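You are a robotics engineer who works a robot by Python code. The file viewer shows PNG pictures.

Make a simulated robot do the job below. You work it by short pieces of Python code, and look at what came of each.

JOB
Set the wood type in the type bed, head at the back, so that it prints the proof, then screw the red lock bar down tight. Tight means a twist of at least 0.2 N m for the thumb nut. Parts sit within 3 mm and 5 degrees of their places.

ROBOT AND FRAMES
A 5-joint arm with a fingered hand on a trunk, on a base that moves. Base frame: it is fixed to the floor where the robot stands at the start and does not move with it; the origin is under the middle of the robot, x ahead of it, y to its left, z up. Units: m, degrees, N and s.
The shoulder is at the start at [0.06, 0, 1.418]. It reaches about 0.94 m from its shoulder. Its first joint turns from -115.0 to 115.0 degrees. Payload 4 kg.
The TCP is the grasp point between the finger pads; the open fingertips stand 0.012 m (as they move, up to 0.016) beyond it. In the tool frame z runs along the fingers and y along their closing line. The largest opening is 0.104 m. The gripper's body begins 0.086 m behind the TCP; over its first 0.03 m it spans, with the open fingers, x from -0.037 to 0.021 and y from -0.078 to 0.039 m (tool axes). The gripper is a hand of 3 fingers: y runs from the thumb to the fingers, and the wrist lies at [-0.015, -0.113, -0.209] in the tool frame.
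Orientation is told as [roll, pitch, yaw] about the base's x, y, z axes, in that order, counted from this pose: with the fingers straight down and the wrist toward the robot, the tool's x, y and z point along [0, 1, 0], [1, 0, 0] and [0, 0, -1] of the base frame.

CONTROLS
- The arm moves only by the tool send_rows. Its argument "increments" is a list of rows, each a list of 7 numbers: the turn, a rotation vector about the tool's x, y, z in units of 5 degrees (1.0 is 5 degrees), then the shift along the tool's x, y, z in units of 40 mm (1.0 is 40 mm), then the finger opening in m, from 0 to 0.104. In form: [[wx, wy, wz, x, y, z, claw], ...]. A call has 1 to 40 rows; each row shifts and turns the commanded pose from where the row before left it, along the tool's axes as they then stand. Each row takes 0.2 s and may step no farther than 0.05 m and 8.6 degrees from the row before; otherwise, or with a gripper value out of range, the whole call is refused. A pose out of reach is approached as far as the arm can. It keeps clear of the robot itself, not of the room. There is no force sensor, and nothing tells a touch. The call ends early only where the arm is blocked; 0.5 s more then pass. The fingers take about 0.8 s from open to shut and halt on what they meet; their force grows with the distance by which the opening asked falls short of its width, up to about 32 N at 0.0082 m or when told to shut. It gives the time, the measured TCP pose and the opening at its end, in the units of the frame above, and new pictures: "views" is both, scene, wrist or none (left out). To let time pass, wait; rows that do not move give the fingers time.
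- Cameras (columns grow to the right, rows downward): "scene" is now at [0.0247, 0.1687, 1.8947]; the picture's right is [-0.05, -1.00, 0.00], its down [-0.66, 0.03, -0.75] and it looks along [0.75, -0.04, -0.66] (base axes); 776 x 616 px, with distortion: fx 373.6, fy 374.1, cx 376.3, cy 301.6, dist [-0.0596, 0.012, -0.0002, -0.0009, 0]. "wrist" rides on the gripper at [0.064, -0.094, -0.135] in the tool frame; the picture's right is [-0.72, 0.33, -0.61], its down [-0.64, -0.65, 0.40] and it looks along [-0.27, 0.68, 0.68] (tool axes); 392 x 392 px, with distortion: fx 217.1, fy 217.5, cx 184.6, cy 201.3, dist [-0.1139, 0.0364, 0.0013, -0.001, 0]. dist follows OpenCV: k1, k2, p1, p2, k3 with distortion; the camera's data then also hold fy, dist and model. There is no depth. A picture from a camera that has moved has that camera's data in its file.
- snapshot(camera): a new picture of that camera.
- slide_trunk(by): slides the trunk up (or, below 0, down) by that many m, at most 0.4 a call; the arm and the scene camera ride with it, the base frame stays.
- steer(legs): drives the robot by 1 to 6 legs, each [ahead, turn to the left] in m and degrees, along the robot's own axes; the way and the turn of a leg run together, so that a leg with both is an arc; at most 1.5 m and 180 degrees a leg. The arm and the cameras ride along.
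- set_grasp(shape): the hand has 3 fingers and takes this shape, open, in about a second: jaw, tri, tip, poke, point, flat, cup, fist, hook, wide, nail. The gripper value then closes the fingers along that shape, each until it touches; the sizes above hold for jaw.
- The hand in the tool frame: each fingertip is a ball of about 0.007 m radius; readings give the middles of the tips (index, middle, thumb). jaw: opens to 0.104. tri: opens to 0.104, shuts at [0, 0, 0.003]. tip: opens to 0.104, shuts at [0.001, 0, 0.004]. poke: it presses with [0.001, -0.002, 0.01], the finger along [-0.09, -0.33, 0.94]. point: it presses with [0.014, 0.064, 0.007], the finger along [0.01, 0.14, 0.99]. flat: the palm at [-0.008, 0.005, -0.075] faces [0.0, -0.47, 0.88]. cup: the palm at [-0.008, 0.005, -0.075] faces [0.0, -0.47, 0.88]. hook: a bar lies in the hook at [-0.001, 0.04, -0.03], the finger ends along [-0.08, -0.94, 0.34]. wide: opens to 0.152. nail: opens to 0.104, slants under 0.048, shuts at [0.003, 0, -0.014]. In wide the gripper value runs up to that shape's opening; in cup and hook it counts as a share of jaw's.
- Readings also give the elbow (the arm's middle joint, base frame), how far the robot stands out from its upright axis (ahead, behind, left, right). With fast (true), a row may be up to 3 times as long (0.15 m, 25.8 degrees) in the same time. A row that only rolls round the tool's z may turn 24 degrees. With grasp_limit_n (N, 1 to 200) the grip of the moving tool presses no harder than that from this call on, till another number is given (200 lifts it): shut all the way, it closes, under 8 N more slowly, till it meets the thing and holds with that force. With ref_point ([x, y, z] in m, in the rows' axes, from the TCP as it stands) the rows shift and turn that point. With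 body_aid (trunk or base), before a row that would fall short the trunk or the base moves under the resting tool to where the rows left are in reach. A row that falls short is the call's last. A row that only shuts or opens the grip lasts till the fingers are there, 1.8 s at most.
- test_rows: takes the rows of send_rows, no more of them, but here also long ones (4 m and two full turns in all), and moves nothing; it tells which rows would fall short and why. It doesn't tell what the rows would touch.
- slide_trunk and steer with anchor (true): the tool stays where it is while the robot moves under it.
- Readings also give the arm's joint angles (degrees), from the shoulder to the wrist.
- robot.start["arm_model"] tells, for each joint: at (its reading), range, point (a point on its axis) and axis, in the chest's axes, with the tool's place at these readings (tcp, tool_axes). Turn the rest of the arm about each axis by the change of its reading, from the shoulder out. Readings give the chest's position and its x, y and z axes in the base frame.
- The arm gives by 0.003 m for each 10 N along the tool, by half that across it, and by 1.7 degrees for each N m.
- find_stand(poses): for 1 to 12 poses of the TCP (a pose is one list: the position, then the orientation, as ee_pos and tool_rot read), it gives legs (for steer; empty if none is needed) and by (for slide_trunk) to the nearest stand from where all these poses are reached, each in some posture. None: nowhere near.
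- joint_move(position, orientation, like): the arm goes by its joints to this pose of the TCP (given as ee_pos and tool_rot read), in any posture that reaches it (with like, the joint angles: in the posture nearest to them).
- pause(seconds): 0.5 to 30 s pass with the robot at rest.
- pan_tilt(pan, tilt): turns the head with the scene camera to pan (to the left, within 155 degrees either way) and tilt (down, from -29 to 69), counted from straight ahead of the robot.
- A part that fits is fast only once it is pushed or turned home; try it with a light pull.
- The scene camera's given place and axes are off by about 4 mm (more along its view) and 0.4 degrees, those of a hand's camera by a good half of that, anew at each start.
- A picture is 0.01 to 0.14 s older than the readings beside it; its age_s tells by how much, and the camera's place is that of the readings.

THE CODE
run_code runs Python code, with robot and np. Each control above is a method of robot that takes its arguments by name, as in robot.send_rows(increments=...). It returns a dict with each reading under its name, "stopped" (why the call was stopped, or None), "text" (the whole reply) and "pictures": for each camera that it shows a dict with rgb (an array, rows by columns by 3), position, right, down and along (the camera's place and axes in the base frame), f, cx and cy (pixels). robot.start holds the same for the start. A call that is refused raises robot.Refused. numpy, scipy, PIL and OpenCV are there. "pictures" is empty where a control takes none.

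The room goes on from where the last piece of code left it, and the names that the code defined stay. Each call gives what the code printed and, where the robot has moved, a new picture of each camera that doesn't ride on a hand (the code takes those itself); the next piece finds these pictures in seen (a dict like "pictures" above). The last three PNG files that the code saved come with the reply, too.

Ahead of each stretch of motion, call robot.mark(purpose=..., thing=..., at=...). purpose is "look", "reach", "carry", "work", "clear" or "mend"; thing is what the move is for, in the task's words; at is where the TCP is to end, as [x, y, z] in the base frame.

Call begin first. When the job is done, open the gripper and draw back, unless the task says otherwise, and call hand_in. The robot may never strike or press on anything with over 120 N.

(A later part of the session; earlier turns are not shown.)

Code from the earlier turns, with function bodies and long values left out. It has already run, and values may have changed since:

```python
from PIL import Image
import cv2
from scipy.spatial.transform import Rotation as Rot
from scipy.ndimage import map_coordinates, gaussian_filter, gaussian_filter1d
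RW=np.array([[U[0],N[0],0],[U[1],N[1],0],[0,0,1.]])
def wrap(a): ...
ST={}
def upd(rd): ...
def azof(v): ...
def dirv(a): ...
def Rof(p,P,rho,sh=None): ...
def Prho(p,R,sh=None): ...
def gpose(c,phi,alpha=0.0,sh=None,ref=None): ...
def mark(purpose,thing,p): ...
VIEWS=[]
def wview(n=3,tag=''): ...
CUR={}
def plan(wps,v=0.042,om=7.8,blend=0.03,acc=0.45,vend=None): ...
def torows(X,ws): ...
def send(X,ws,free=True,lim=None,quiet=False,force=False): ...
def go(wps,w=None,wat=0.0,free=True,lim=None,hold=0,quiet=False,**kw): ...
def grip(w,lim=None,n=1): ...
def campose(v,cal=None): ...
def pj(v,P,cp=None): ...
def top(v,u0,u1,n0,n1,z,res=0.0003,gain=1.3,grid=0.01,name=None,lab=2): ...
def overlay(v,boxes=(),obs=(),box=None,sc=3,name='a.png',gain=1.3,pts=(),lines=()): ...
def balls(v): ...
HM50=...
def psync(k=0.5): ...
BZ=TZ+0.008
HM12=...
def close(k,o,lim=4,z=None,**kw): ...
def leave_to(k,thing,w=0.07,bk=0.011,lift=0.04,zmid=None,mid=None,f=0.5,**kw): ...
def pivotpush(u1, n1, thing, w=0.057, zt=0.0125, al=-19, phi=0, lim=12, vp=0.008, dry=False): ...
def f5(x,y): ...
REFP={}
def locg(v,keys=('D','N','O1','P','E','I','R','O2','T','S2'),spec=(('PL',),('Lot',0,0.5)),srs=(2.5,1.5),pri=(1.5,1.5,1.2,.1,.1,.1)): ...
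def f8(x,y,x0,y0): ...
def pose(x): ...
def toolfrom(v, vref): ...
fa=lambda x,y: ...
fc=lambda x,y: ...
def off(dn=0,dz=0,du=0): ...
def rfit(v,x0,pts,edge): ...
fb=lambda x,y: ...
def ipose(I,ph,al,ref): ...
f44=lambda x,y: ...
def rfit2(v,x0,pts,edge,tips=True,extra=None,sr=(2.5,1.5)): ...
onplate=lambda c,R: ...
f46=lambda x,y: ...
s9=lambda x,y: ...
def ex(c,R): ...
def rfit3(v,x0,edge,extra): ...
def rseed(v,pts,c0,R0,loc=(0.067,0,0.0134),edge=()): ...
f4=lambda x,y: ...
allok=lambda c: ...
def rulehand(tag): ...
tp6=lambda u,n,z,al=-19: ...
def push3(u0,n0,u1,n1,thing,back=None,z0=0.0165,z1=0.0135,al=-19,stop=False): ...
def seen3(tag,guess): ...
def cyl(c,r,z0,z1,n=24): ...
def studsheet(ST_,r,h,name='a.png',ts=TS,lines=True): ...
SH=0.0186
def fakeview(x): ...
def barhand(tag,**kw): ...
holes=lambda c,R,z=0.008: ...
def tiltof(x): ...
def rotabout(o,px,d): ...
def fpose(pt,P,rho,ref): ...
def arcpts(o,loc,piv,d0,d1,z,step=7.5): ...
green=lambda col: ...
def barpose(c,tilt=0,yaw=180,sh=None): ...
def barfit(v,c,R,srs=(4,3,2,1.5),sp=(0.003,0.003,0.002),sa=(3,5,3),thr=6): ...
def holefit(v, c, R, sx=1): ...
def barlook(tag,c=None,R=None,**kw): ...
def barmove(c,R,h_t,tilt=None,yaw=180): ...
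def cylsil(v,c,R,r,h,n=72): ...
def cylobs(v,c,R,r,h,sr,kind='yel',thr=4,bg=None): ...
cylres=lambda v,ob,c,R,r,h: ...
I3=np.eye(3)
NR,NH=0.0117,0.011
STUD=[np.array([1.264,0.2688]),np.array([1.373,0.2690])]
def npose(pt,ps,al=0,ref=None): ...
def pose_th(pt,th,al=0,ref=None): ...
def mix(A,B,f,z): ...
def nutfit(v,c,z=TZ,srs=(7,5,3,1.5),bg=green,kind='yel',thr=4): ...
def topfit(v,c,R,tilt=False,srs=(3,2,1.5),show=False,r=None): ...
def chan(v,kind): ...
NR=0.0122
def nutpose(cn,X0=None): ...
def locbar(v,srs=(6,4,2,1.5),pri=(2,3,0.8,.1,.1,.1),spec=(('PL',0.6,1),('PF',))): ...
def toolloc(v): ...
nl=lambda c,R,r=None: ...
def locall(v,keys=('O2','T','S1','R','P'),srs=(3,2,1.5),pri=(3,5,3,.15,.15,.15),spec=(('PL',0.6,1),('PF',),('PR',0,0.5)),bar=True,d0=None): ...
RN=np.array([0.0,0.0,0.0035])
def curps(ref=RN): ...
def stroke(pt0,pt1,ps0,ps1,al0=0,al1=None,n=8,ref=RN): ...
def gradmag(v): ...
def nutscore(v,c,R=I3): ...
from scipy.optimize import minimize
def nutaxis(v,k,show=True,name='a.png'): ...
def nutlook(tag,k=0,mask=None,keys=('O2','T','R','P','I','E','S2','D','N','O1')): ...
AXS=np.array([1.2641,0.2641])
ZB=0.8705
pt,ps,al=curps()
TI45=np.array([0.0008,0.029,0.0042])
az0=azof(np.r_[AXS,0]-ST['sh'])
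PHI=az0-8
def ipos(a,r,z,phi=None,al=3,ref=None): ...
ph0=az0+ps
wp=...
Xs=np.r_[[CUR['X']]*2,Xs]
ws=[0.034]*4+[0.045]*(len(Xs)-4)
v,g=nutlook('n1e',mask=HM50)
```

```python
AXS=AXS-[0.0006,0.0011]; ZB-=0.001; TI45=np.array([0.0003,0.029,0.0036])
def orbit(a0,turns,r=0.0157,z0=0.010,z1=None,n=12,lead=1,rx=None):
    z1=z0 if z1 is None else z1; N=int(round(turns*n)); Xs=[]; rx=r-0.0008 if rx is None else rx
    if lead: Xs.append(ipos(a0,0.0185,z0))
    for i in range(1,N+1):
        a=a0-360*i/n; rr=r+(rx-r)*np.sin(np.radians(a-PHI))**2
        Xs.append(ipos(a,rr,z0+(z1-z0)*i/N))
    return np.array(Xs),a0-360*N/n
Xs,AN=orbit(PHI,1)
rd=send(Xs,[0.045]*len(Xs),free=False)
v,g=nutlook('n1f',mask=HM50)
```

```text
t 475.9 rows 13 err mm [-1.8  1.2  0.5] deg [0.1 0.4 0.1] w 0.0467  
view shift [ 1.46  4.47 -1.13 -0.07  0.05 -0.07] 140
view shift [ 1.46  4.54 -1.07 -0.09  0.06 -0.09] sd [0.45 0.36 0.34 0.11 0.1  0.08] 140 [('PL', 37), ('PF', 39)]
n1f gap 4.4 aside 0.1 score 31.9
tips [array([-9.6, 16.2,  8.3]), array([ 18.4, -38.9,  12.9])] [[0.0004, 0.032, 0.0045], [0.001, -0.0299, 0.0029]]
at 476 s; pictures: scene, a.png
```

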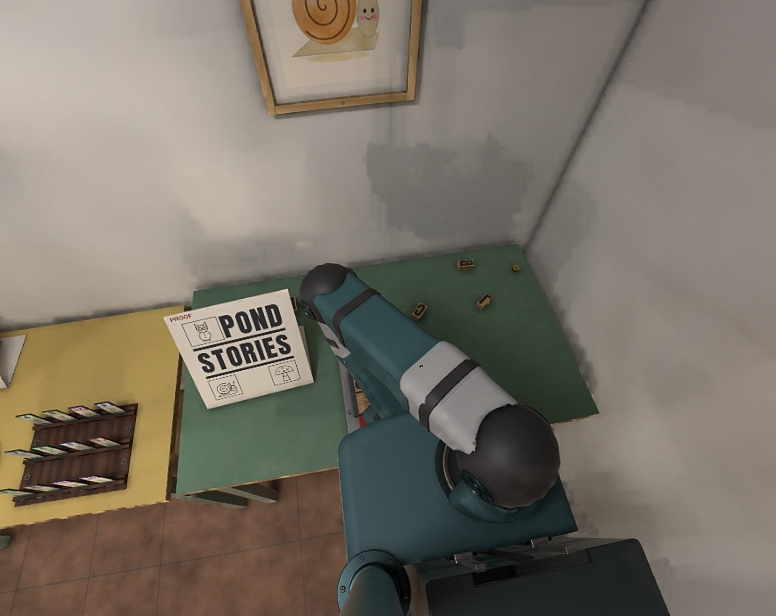

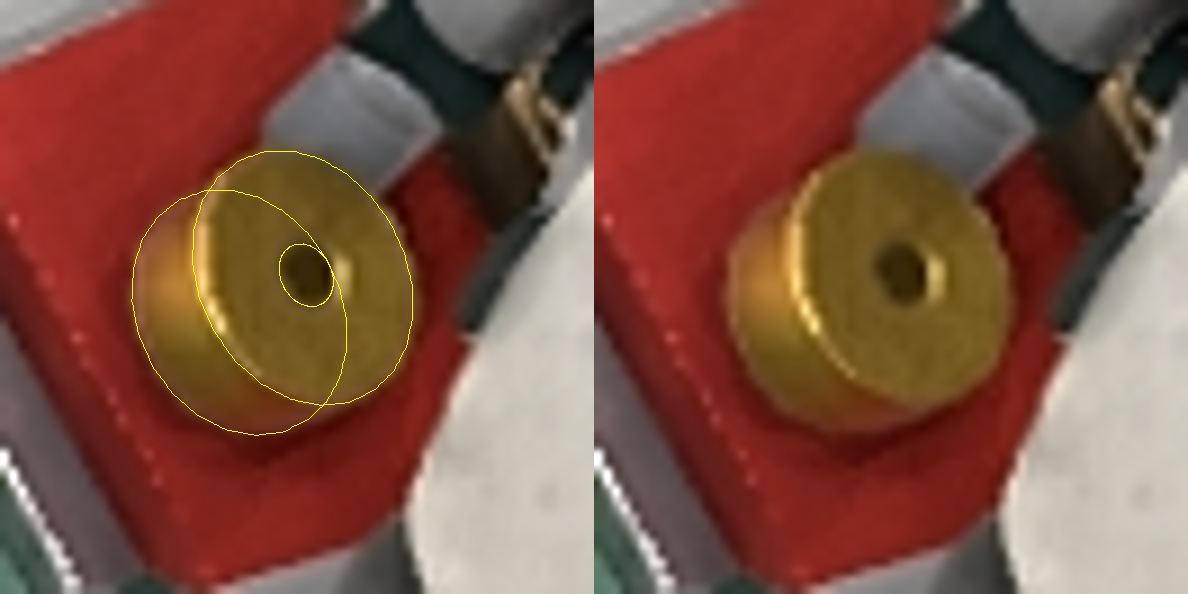

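```python
Xs,AN=orbit(PHI,2,lead=0,r=0.0162)
rd=send(Xs,[0.045]*len(Xs),free=False)
vp=v
v,g=nutlook('n1g',mask=HM50)
def relshift(va,vb,k=0):
    """image motion of the nut's top against that of the bar's corner region, as a height change"""
    out=[]
    A=top(va,STUD[k][0]-0.05,STUD[k][0]+0.04,0.238,0.31,BZ+0.0085,res=0.0002,grid=0); B=top(vb,STUD[k][0]-0.05,STUD[k][0]+0.04,0.238,0.31,BZ+0.0085,res=0.0002,grid=0)
    o=Image.new('RGB',(A.width*2,A.height)); o.paste(A,(0,0)); o.paste(B,(A.width,0)); o.save('b.png')
relshift(vp,v)
```

```text
t 481.3 rows 24 err mm [-0.5  0.7 -0.4] deg [ 0.  -0.   0.1] w 0.0467  
view shift [ 1.26  5.28  0.23 -0.01  0.02 -0.05] 144
view shift [ 1.24  5.32  0.23 -0.02  0.02 -0.06] sd [0.45 0.36 0.34 0.11 0.1  0.08] 143 [('PL', 38), ('PF', 39)]
n1g gap 3.5 aside -0.1 score 27.2
tips [array([-8.6, 17.1,  8.7]), array([ 19.2, -38. ,  13.6])] [[0.0004, 0.032, 0.0045], [0.001, -0.0299, 0.0029]]
at 481 s; pictures: scene, a.png, b.png
```

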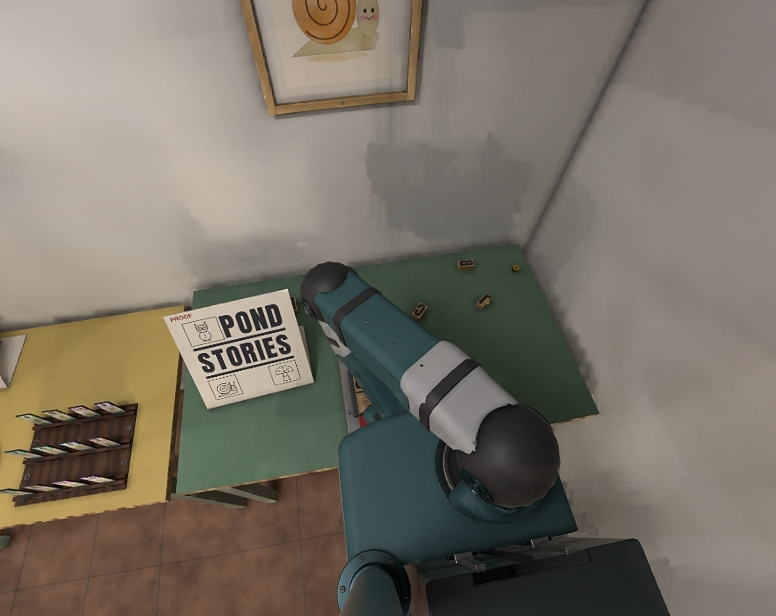

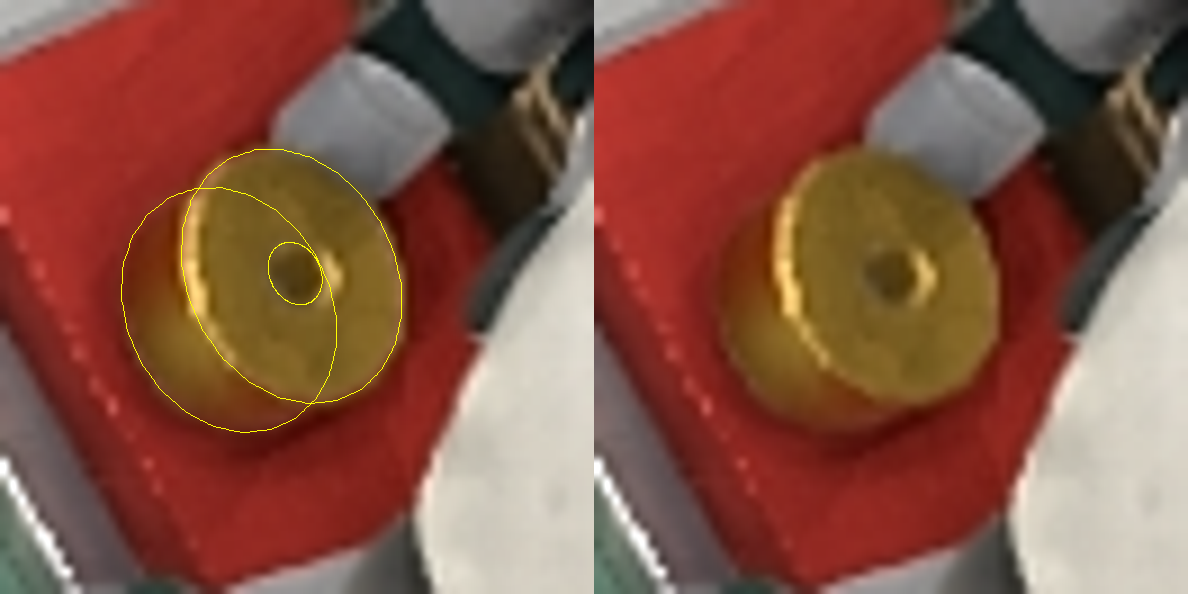

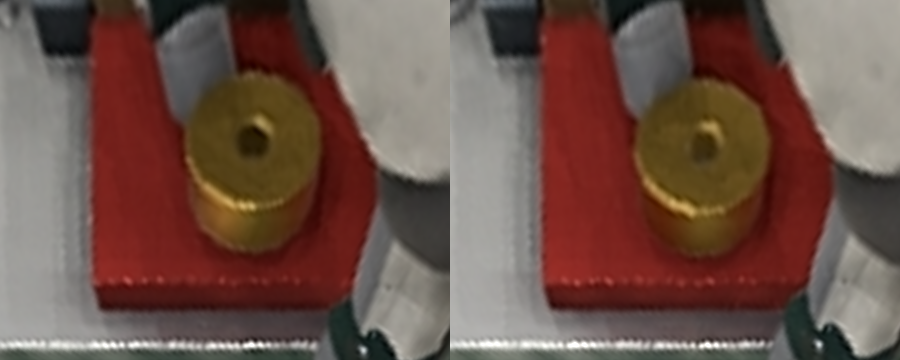

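```python
Xs,AN=orbit(PHI,1,lead=0,r=0.0155,rx=0.014,z0=0.0095)
ims=[]
for q in range(4):
    rd=send(Xs[3*q:3*q+3],[0.045]*3,free=False,lim=10)
    v=wview(2,'n1q%d'%q); v['mask']=HM50; locbar(v); pt,Rt=toolloc(v); I=pt+Rt@v['tips'][0]-np.r_[STUD[0],BZ+0.0085]
    print('  index',(I*1e3).round(1),'r %.1f dir %.0f'%(np.hypot(*I[:2])*1e3,wrap(azof(I)-PHI)),v['tips'][0])
    x_,y_=pj(v,np.r_[STUD[0],BZ+SH])[0]; ims.append(overlay(v,lines=balls(v),box=(round(x_)-40,round(y_)-40,round(x_)+40,round(y_)+40),sc=6,gain=1.6,name=None))
g=nutaxis(v,0)
o=Image.new('RGB',(960,960))
for i,im in enumerate(ims): o.paste(im,(480*(i%2),480*(i//2)))
o.save('b.png')
```

```text
t 482.4 rows 3 err mm [0.6 2.8 0.6] deg [ 0.2  0.5 -1.2] w 0.0451  
view shift [ 0.15  5.22 -0.08 -0.04 -0.    0.03] 149
  index [13.3 10.7  9.5] r 17.1 dir -79 [-0.0011  0.0306  0.0041]
t 483.6 rows 3 err mm [0.2 0.4 0.5] deg [-0.   0.3 -0.3] w 0.0413  
view shift [ 0.29  5.39  0.44 -0.02 -0.04  0.04] 134
  index [  7.2 -18.2  11.4] r 19.6 dir 174 [0.0021 0.025  0.0029]
t 484.7 rows 3 err mm [-2.5  1.1 -0.4] deg [-0.1  0.3  0. ] w 0.0493  
view shift [ 1.69  4.39  0.01 -0.04  0.01 -0.04] 131
  index [-16.5  -2.6   7.8] r 16.8 dir 72 [0.0006 0.0341 0.0046]
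t 485.8 rows 3 err mm [-2.9  0.2 -1.1] deg [-0.2  0.3 -0.2] w 0.0469  
view shift [ 1.15  5.31  0.02 -0.03 -0.   -0.04] 139
  index [-9.9 15.1  8. ] r 18.1 dir 6 [-0.0001  0.0308  0.0038]
n1q3 gap 3.0 aside 0.1 score 29.5
at 486 s; pictures: scene, a.png, b.png
```

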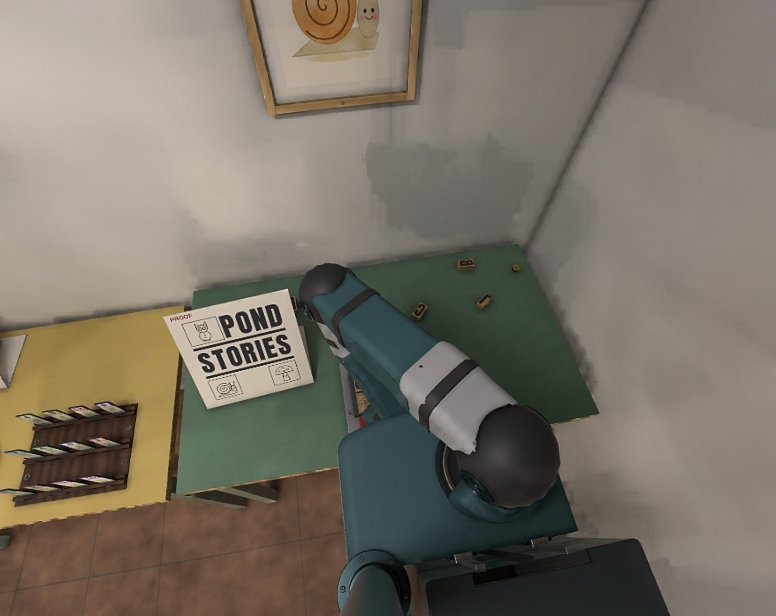

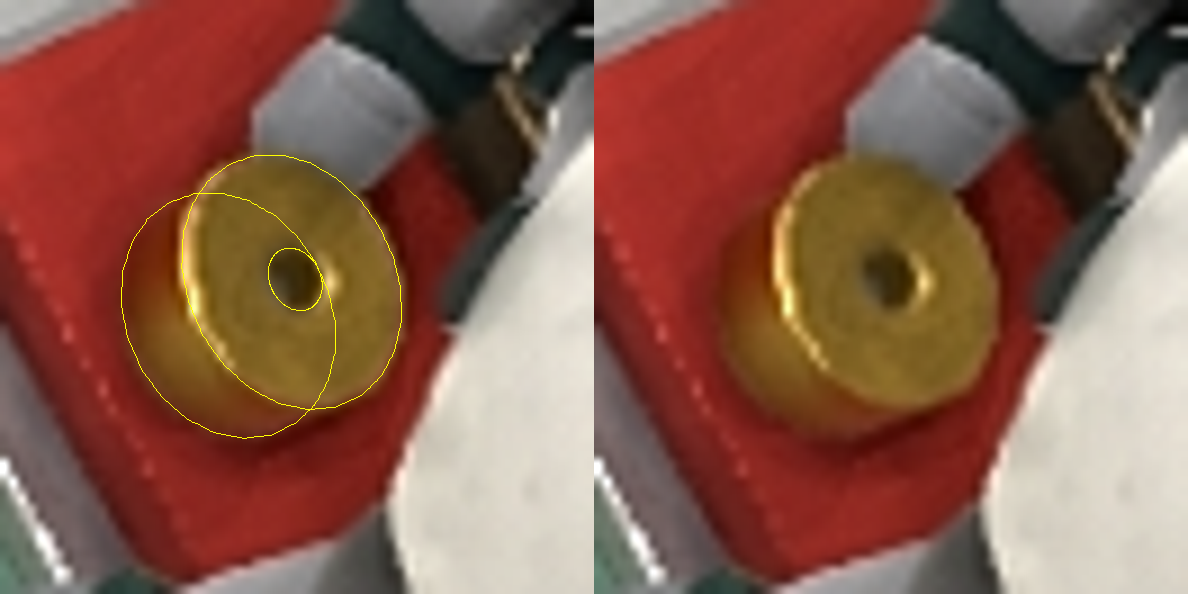

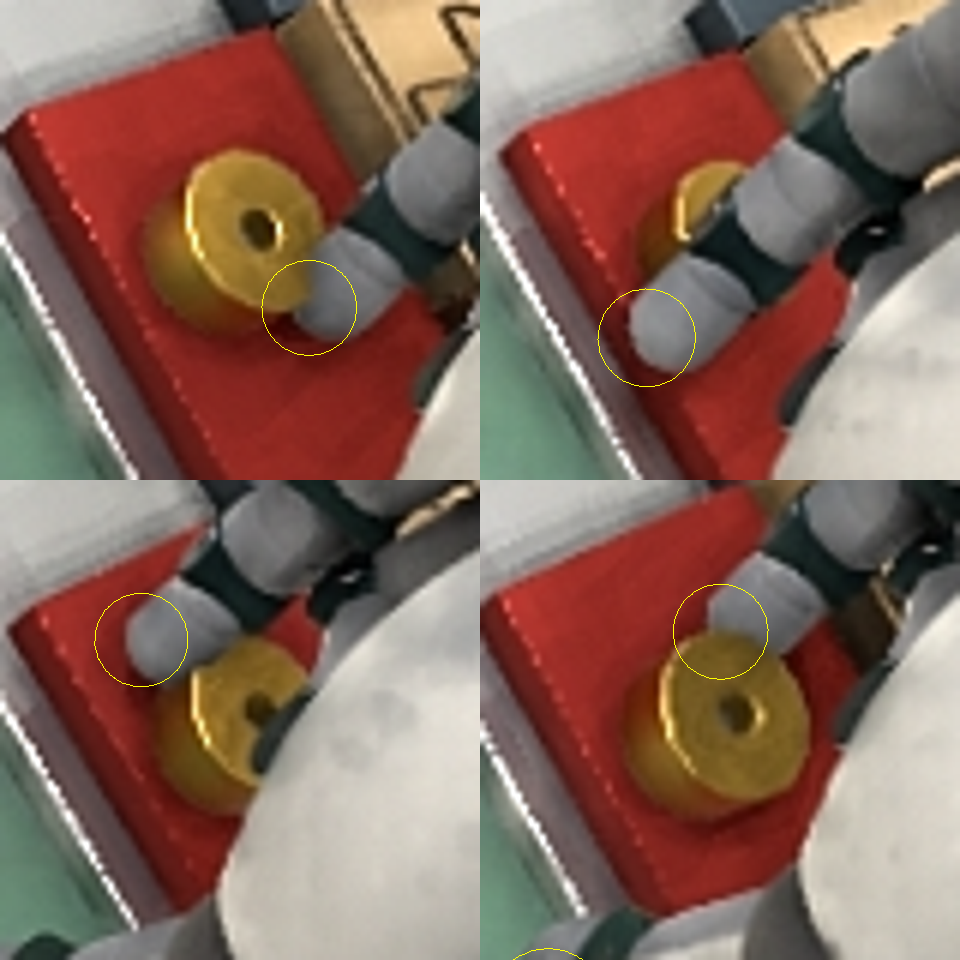

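```python
import time
t0=time.time(); v=wview(24,'n1tex0'); print(time.time()-t0); v['mask']=HM50; locbar(v); g=nutaxis(v,0,show=False)
def nuttex(v,k,g):
    us=np.arange(-0.013,0.01301,0.0002); uu,nn=np.meshgrid(us,us[::-1])
    m=pj(v,np.stack([uu+STUD[k][0],nn+STUD[k][1],np.full_like(uu,BZ+0.0085+g/1e3+NH)],-1).reshape(-1,3)).reshape(*uu.shape,2).astype(np.float32)
    o=cv2.remap(v['rgbf'].astype(np.float32),m[...,0],m[...,1],cv2.INTER_CUBIC); y=o[...,0]*.4+o[...,1]*.6; r=np.hypot(uu,nn); ok=(r>0.0048)&(r<0.0105)
    A=np.c_[np.ones(ok.sum()),uu[ok],nn[ok]]; co=np.linalg.lstsq(A,y[ok],rcond=None)[0]; d=y-(co[0]+co[1]*uu+co[2]*nn)
    return d,ok
def texshow(ds,name='b.png'):
    Image.fromarray(np.clip(128+np.hstack([d for d,ok in ds])*18,0,255).astype(np.uint8)).resize((393*len(ds),393),Image.BICUBIC).save(name)
texshow([nuttex(v,0,g),nuttex(VIEWS[-2],0,3.0),nuttex(VIEWS[-6],0,3.5)])
```

```text
9.891396760940552
view shift [ 1.15  5.32  0.02 -0.03 -0.   -0.04] 139
n1tex0 gap 3.0 aside 0.1 score 29.5
at 486 s; pictures: b.png
```

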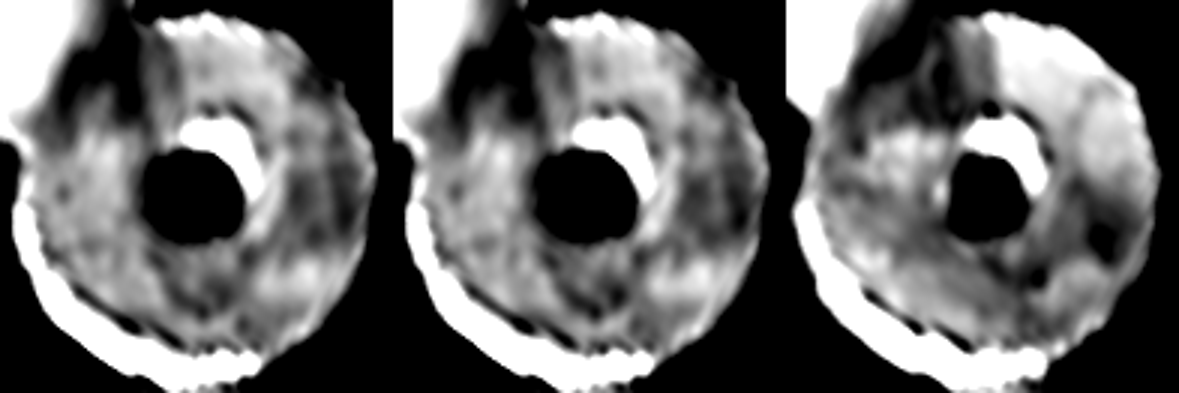

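```python
Xs,AN=orbit(PHI,4,lead=0,r=0.0158,rx=0.0148,z0=0.0095,z1=0.009,n=10)
rd=send(Xs,[0.045]*len(Xs),free=False,lim=10)
vp=v
v,g=nutlook('n1h',mask=HM50); relshift(vp,v)
```

```text
t 486.7 rows 40 err mm [ 6.7  3.4 -0.1] deg [ 0.7 -0.9 -0.2] w 0.0458  ["out of reach, approached as far as the arm can: row 2 (row 2: the arm can't take that pose from this posture; short by 0.008 m and 1.0 degrees)"]
Traceback (most recent call last):
  File "code241", line 2, in <module>
    rd=send(Xs,[0.045]*len(Xs),free=False,lim=10)
  File "code13", line 56, in send
    if rd['stopped'] or ex: raise RuntimeError(rd['text'])
                            ^^^^^^^^^^^^^^^^^^^^^^^^^^^^^^
RuntimeError: time_s: 486.7
ee_pos: [1.1926, -0.5219, 0.8835]
tool_rot: [1.9, 2.8, 82.1]
width: 0.0458
shape: tip
fingertips: [[-0.0005, 0.0304, 0.0045], [-0.0085, -0.0045, -0.0463], [-0.0003, -0.0315, 0.0028]]
joint angles: [-31.5, 92.2, 0.0, 134.6, 0.0, -81.1, 3.4]
elbow: [1.2228, -0.3983, 1.3691]
out of reach, approached as far as the arm can: row 2 (row 2: the arm can't take that pose from this posture; short by 0.008 m and 1.0 degrees)
joints allow a turn about the tool's z of: [0.0, 0.0]
trunk travel left (down, up): [-0.931, 0.059]
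robot x, y, heading: [1.1567, -0.7819, 53.5]
stands out: [0.433, 0.286, 0.326, 0.326]
chest position: [1.1549, -0.781, 1.4175]
chest axes: [[0.5993, 0.8005, -0.0004], [-0.8005, 0.5993, -0.0004], [-0.0001, 0.0006, 1.0]]
head pan, tilt: [-8.1, 58.0]
at 487 s; pictures: scene
```

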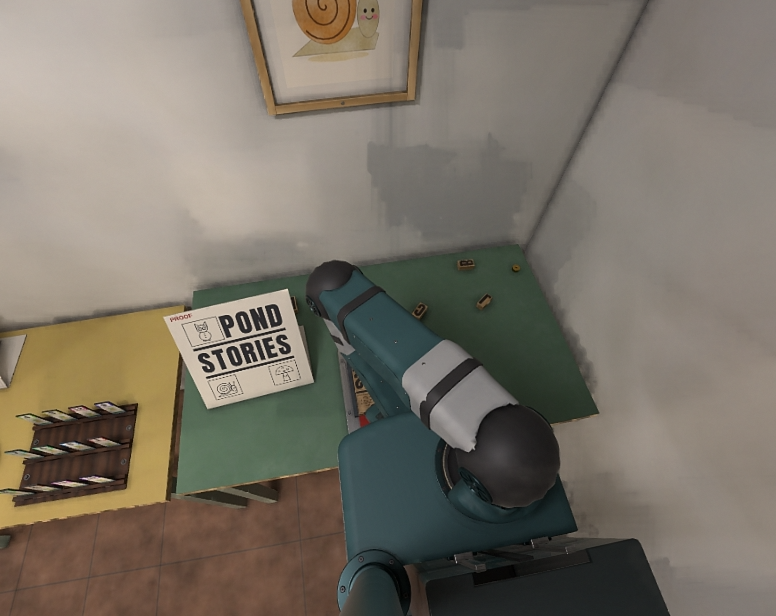

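```python
psync(1.0); print(CUR['X'], np.degrees(Rot.from_matrix(Rof(CUR['p'],*CUR['X'][3:])@CUR['R'].T).as_rotvec()).round(2))
v,g=nutlook('n1h',mask=HM50)
pt,Rt=toolloc(v); I=pt+Rt@v['tips'][0]-np.r_[STUD[0],BZ+0.0085]; print('r %.1f dir %.0f'%(np.hypot(*I[:2])*1e3,wrap(azof(I)-PHI)))
a_now=azof(I)
Xs,AN=orbit(a_now,3.9,lead=0,r=0.0158,rx=0.0148,z0=0.0095,z1=0.009,n=10)
print(robot.test_rows(increments=torows(Xs,[0.045]*len(Xs)))['text'])
```

```text
[1.2766 0.2551 0.8835 2.7552 3.4252] [-0.01  0.03  0.02]
view shift [ 0.98  4.25 -0.18 -0.04  0.05 -0.09] 151
view shift [ 0.97  4.31 -0.16 -0.05  0.05 -0.11] sd [0.45 0.35 0.33 0.11 0.1  0.08] 151 [('PL', 38), ('PF', 41)]
n1h gap 2.7 aside -0.1 score 25.5
tips [array([ 0.3, 17.4,  7.7]), array([ 28.1, -37.7,  12.4])] [[-0.0005, 0.0304, 0.0045], [-0.0003, -0.0315, 0.0028]]
r 17.4 dir -28
every row is in reach
fingertips at the last pose, as now bent (base frame): [[1.188, -0.494, 0.879], [1.196, -0.527, 0.931], [1.18, -0.555, 0.883]]
at 487 s; pictures: scene, a.png
```

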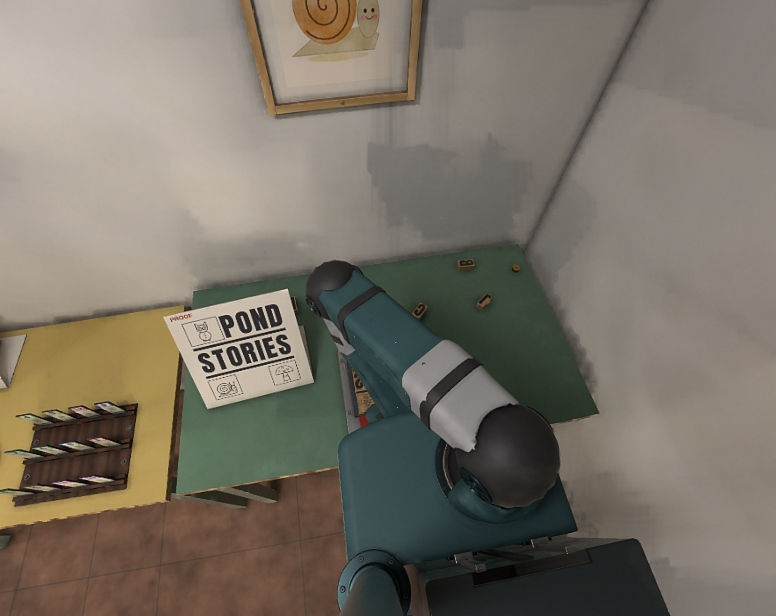

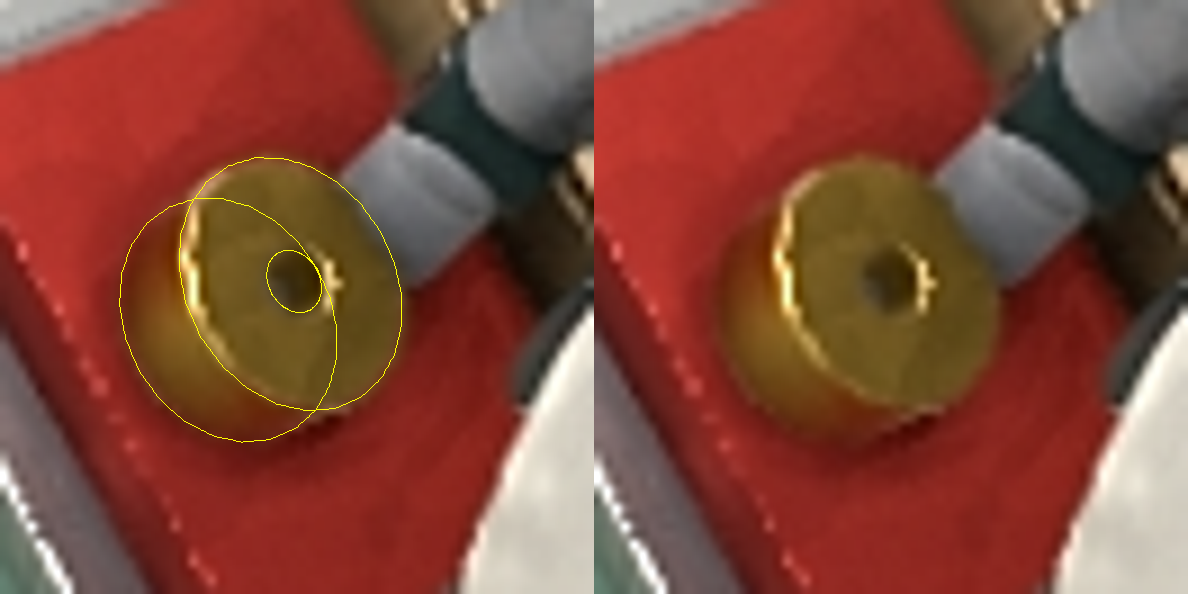

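```python
rd=send(Xs,[0.045]*len(Xs),free=False,lim=10)
vp=v
v,g=nutlook('n1i',mask=HM50); relshift(vp,v)
pt,Rt=toolloc(v); I=pt+Rt@v['tips'][0]-np.r_[STUD[0],BZ+0.0085]; print('r %.1f dir %.0f cmd %.0f'%(np.hypot(*I[:2])*1e3,wrap(azof(I)-PHI),wrap(AN-PHI)))
```

```text
t 495.0 rows 39 err mm [-3.5 -8.4  0.9] deg [-0.2 -0.   1.8] w 0.0402  
view shift [ 1.06  4.77 -0.32 -0.02 -0.    0.  ] 123
view shift [ 1.06  4.77 -0.31 -0.03 -0.01  0.  ] sd [0.46 0.37 0.35 0.11 0.1  0.09] 123 [('PL', 34), ('PF', 40)]
n1i gap 1.3 aside 0.2 score 23.7
tips [array([-14.5,  -3.6,   9.4]), array([ 16.3, -48.2,  12.4])] [[0.0053, 0.024, 0.0042], [-0.0007, -0.0299, 0.0039]]
r 14.9 dir 77 cmd 8
at 496 s; pictures: scene, a.png, b.png
```

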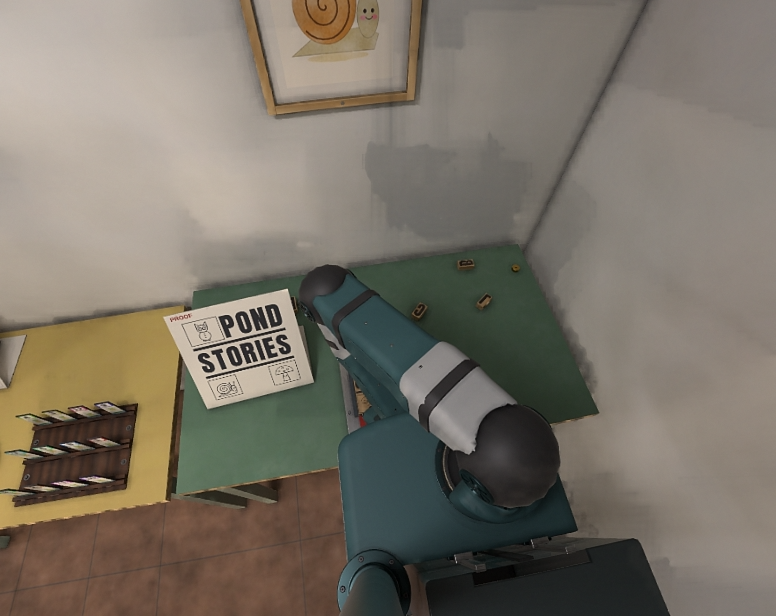

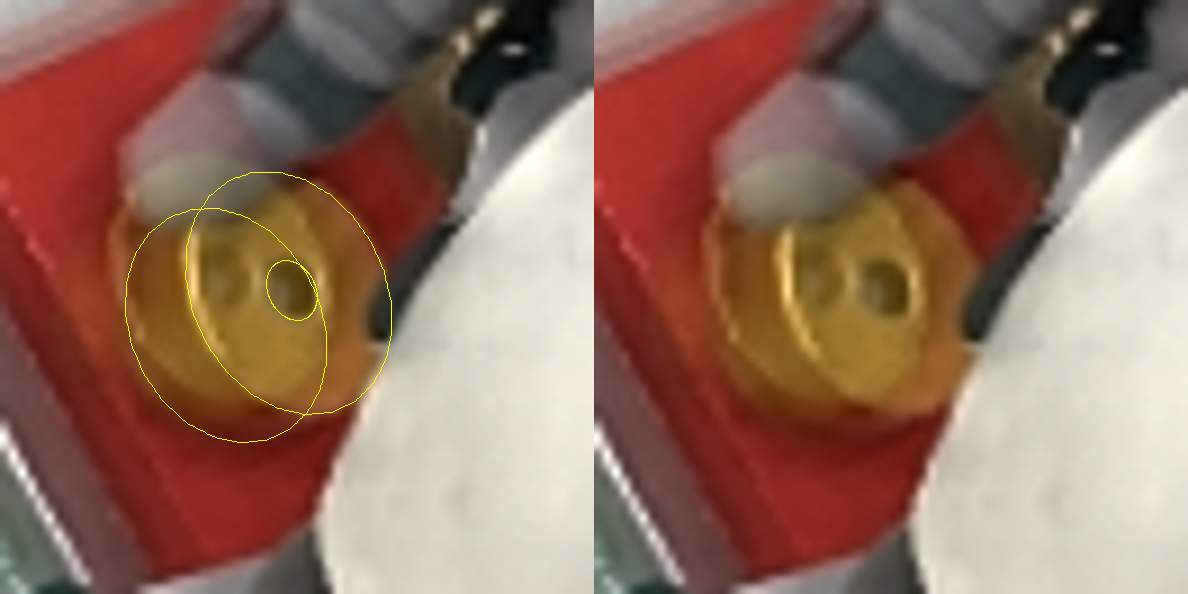

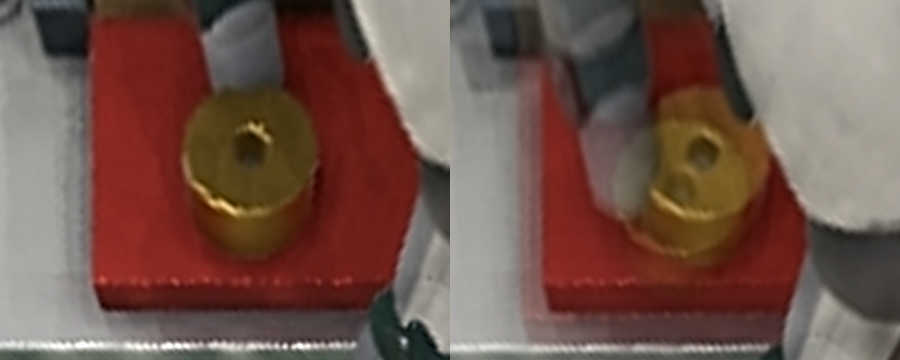

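```python
print(rd['text'])
r2=robot.test_rows(increments=[[0,0,0,0,0,0,0.045]]); print(r2['text'])
rd=robot.pause(seconds=0.5); upd(rd); print(rd['text']); print('err',((ST['p']-CUR['p'])*1e3).round(1),np.degrees(Rot.from_matrix(ST['R']@CUR['R'].T).as_rotvec()).round(1))
v,g=nutlook('n1j',mask=HM50); relshift(vp,v)
pt,Rt=toolloc(v); I=pt+Rt@v['tips'][0]-np.r_[STUD[0],BZ+0.0085]; print('r %.1f dir %.0f cmd %.0f'%(np.hypot(*I[:2])*1e3,wrap(azof(I)-PHI),wrap(AN-PHI)))
overlay(v,sc=2.5,name='c.png')
```

```text
time_s: 495.0
ee_pos: [1.1754, -0.5256, 0.8845]
tool_rot: [3.4, 3.2, 83.3]
width: 0.0402
shape: tip
fingertips: [[0.0053, 0.024, 0.0042], [-0.0085, -0.0045, -0.0463], [-0.0007, -0.0299, 0.0039]]
joint angles: [-35.1, 92.3, 0.0, 134.8, 0.0, -81.0, 6.4]
elbow: [1.1981, -0.3955, 1.3663]
joints allow a turn about the tool's z of: [0.0, 0.0]
trunk travel left (down, up): [-0.931, 0.059]
robot x, y, heading: [1.1565, -0.7821, 53.5]
stands out: [0.418, 0.286, 0.326, 0.326]
chest position: [1.1519, -0.7812, 1.4183]
chest axes: [[0.5985, 0.8011, 0.0018], [-0.8011, 0.5985, -0.0016], [-0.0024, -0.0005, 1.0]]
head pan, tilt: [-8.1, 58.0]
every row is in reach
fingertips at the last pose, as now bent (base frame): [[1.19, -0.491, 0.879], [1.196, -0.527, 0.931], [1.18, -0.555, 0.883]]
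time_s: 496.6
ee_pos: [1.1833, -0.5203, 0.8833]
tool_rot: [3.2, 2.8, 82.3]
width: 0.0474
shape: tip
fingertips: [[-0.0005, 0.0316, 0.0035], [-0.0085, -0.0045, -0.0463], [-0.0007, -0.0299, 0.0039]]
joint angles: [-33.8, 92.1, 0.0, 134.4, 0.0, -80.8, 5.8]
elbow: [1.2074, -0.3944, 1.368]
trunk travel left (down, up): [-0.931, 0.059]
robot x, y, heading: [1.1567, -0.7819, 53.5]
stands out: [0.426, 0.286, 0.326, 0.326]
chest position: [1.1545, -0.7808, 1.4173]
chest axes: [[0.5992, 0.8006, -0.0006], [-0.8006, 0.5992, -0.0002], [0.0001, 0.0006, 1.0]]
head pan, tilt: [-8.1, 58.0]
err [-0.   0.5 -0.3] [ 0.2 -0.   0.8]
view shift [ 1.1   4.43 -0.24 -0.04  0.02 -0.05] 146
view shift [ 1.08  4.46 -0.18 -0.05  0.03 -0.07] sd [0.45 0.36 0.34 0.11 0.1  0.08] 146 [('PL', 37), ('PF', 39)]
n1j gap 1.2 aside 0.0 score 28.5
tips [array([-8.9, 14.6,  8.4]), array([ 19.3, -40. ,  11. ])] [[-0.0005, 0.0316, 0.0035], [-0.0007, -0.0299, 0.0039]]
r 17.1 dir 4 cmd 8
at 497 s; pictures: scene, a.png, b.png, c.png
```

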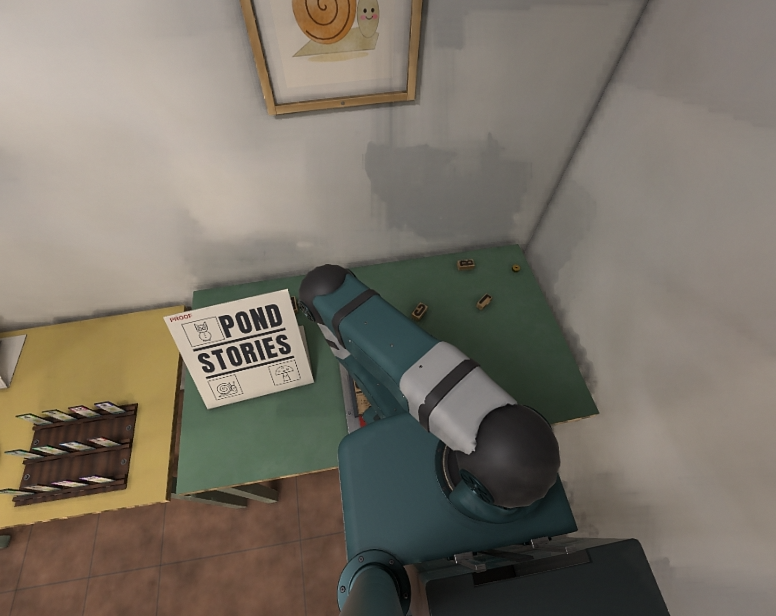

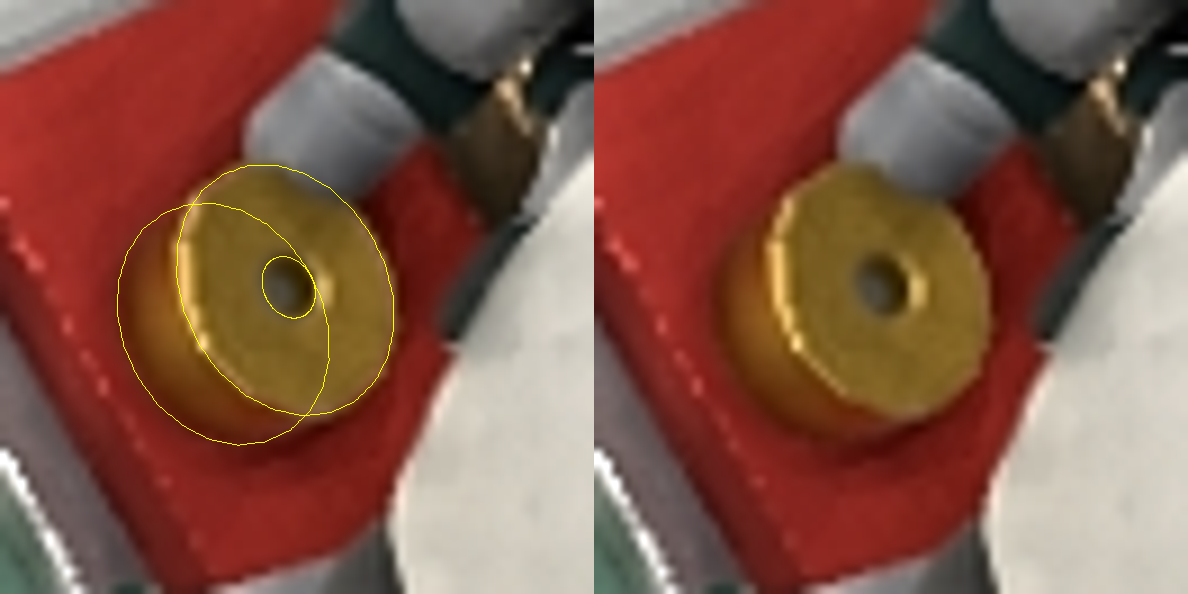

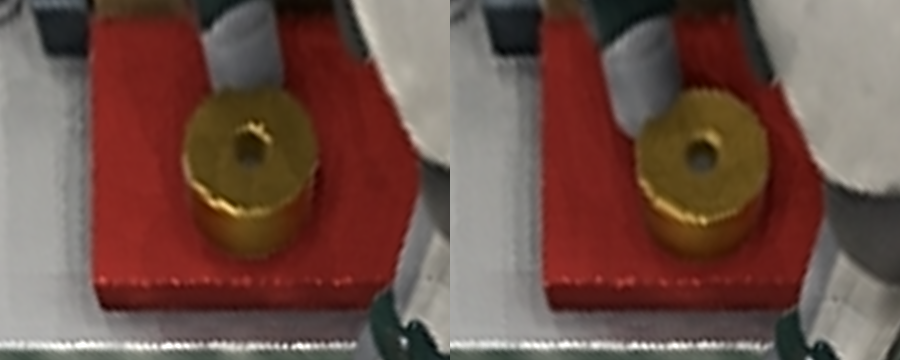

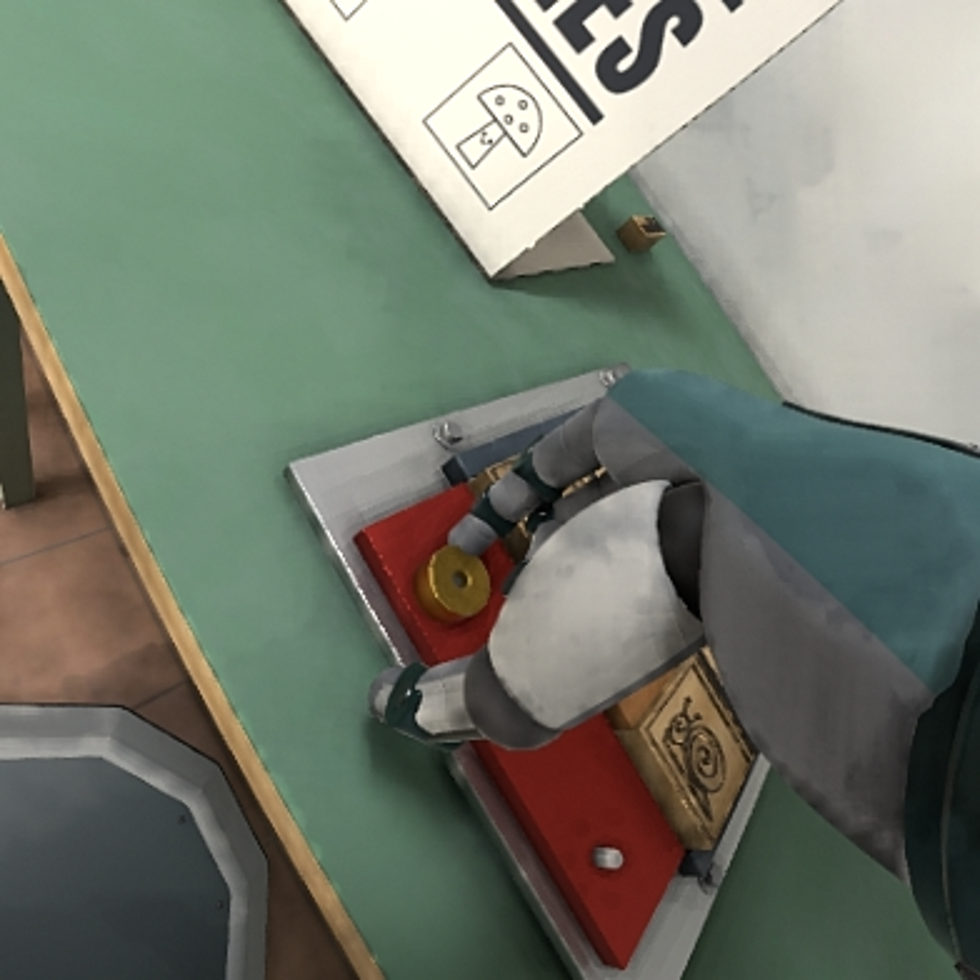

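```python
psync(0.5)
AX0=np.array([1.2635,0.2638]); ZB=0.8695
Xp,th=npose(np.r_[AX0,ZB+0.0078],12,0,RN); print(th)
X1=CUR['X']+(Xp-CUR['X'])*0.15; X1[:3]=CUR['X'][:3]+(Xp-CUR['X'])[:3]*0.55
rd=go([X1,Xp],om=7,blend=0.003,free=False,w=0.036,wat=1.3)
v,g=nutlook('n1k',mask=HM50)
```

```text
-10.024847791549846
t 498.9 rows 6 err mm [ 4.2 -3.2 -0.5] deg [-0.1 -0.2  0.1] w 0.0372  
view shift [-1.1   7.32 -0.33 -0.03  0.05  0.01] 91
view shift [-0.46  5.6   1.16  0.07  0.05 -0.04] sd [0.43 0.24 0.41 0.08 0.09 0.08] 88 [('O2', 187), ('T', 113), ('P', 94), ('PL', 28), ('PF', 37), ('PR', 27)]
n1k gap 1.4 aside 0.2 score 32.2
tips [array([-15.3,  15.1,   8.4]), array([ 22.7, -19.4,  10.4])] [[-0.0006, 0.0255, 0.0037], [-0.0008, -0.0259, 0.0018]]
at 499 s; pictures: scene, a.png
```

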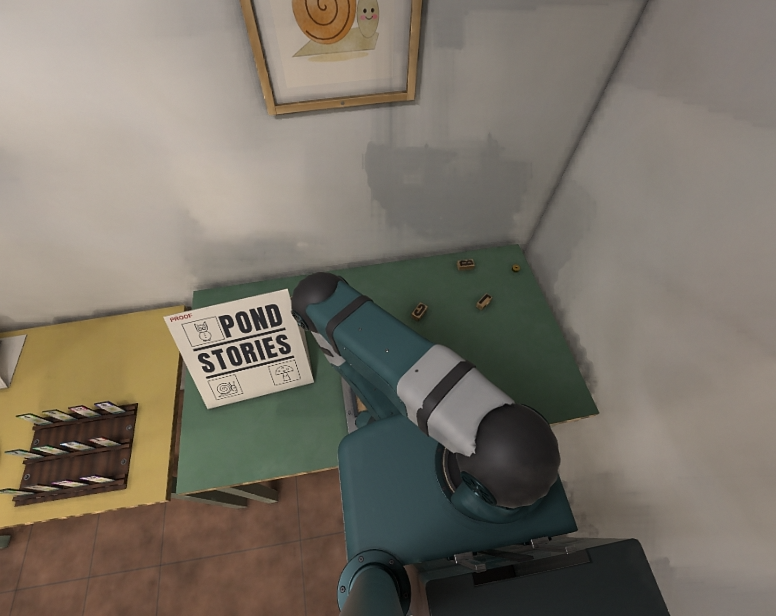

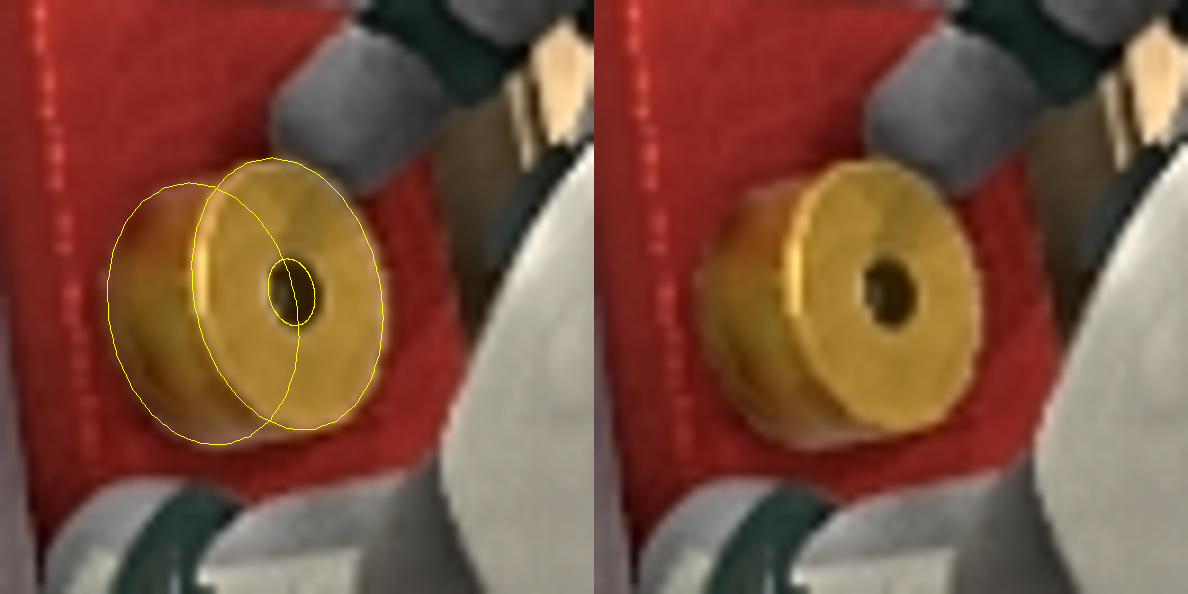

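```python
import re,json
def cmdtips(row=(0,0,0,0,0,0)):
    t=robot.test_rows(increments=[list(map(float,row))+[CUR['w']]])['text']
    return np.array(json.loads(re.search(r'\(base frame\): (\[\[.*\]\])',t).group(1)))@RW
def cmdoff(n=6):
    out=[]; rg=np.random.default_rng(0)
    for i in range(n):
        s=rg.uniform(-0.0012,0.0012,3) if i else np.zeros(3)
        T=cmdtips(np.r_[0,0,0,s/0.04]); out.append(T-(ST['R']@s)-(ST['p']+ST['tips']@ST['R'].T))
    return np.mean(out,0)
print((cmdoff()*1e3).round(1)); print('mine',((CUR['p']-ST['p'])*1e3).round(1))
```

```text
[[-1.3 -0.1  1.4]
 [-1.4  0.5  2. ]
 [-1.6  0.2  1.3]]
mine [-4.2  3.2  0.5]
at 499 s; pictures: scene
```

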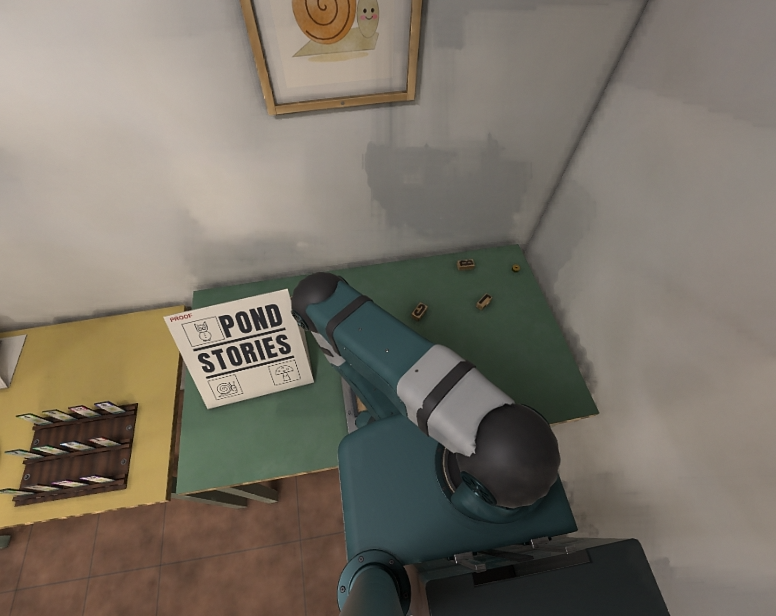

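```python
def csync(n=3,verbose=True):
    rg=np.random.default_rng(1); A=[];B=[]
    for i in range(n):
        for s0 in ([0,0,0],[0.45,0,-0.1],[-0.2,0.4,-0.1],[-0.25,-0.4,-0.1]):
            s=np.array(s0)+rg.uniform(-0.0015,0.0015,3)
            try: T=cmdtips(np.r_[0,0,0,s/0.04])
            except Exception as e: continue
            A+=list(ST['tips']+s); B+=list(T)
    A,B=np.array(A),np.array(B); Rm,rs=Rot.align_vectors(B-B.mean(0),A-A.mean(0)); Rm=Rm.as_matrix(); p=B.mean(0)-Rm@A.mean(0)
    res=np.abs(B-(p+A@Rm.T)).max()
    if verbose: print('n',len(A),'res %.1f mm'%(res*1e3),'cmd-meas',((p-ST['p'])*1e3).round(1),np.degrees(Rot.from_matrix(Rm@ST['R'].T).as_rotvec()).round(2),'cmd-mine',((p-CUR['p'])*1e3).round(1),np.degrees(Rot.from_matrix(Rm@CUR['R'].T).as_rotvec()).round(2))
    if res<0.002:
        CUR['p']=p;CUR['R']=Rm;CUR['X']=np.r_[p,Prho(p,Rm)]
    return res
t0=time.time(); csync(); print(time.time()-t0)
```

```text
n 36 res 0.9 mm cmd-meas [-1.4  0.2  1.5] [-0.16  0.09  0.26] cmd-mine [ 2.8 -3.   1. ] [-0.24 -0.11  0.36]
6.537791728973389
at 499 s; pictures: scene
```

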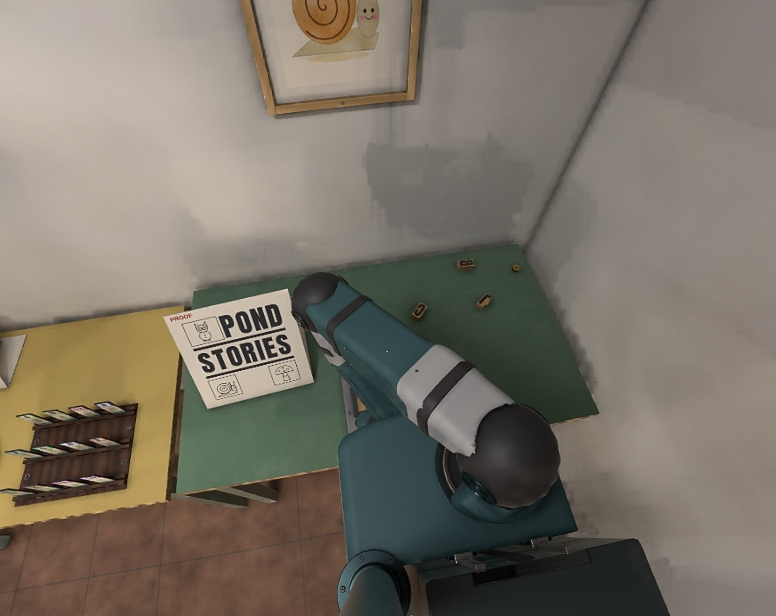

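```python
Xp,th=npose(np.r_[1.2633,0.2638,ZB+0.0085],12,0,RN)
rd=send(np.array([Xp,Xp]),[0.036]*2,free=False)
grip(0.0,lim=24); 
v,g=nutlook('n1l')
print('rot err',np.degrees(Rot.from_matrix(ST['R']@CUR['R'].T).as_rotvec()).round(2))
```

```text
t 499.6 rows 2 err mm [-0.3 -0.4  0.4] deg [-0.1 -0.2  0.1] w 0.0372  
grip t 501.3 w 0.0164 tips [-0.0001, 0.0159, 0.0047] [-0.0007, -0.0155, 0.002] dp [-0.7 -0.   0.1]
view shift [ 1.16  7.34 -0.63 -0.04  0.04 -0.01] 73
view shift [ 1.69  6.07  0.57  0.03  0.05 -0.06] sd [0.42 0.24 0.41 0.08 0.09 0.07] 76 [('O2', 187), ('T', 103), ('P', 96), ('PL', 31), ('PF', 41), ('PR', 26)]
n1l gap 1.4 aside 0.2 score 20.7
tips [array([-11.2,  12. ,   8. ]), array([12.1, -8.9, 10.8])] [[-0.0001, 0.0159, 0.0047], [-0.0007, -0.0155, 0.002]]
rot err [-0.08 -0.2   0.05]
at 501 s; pictures: scene, a.png
```

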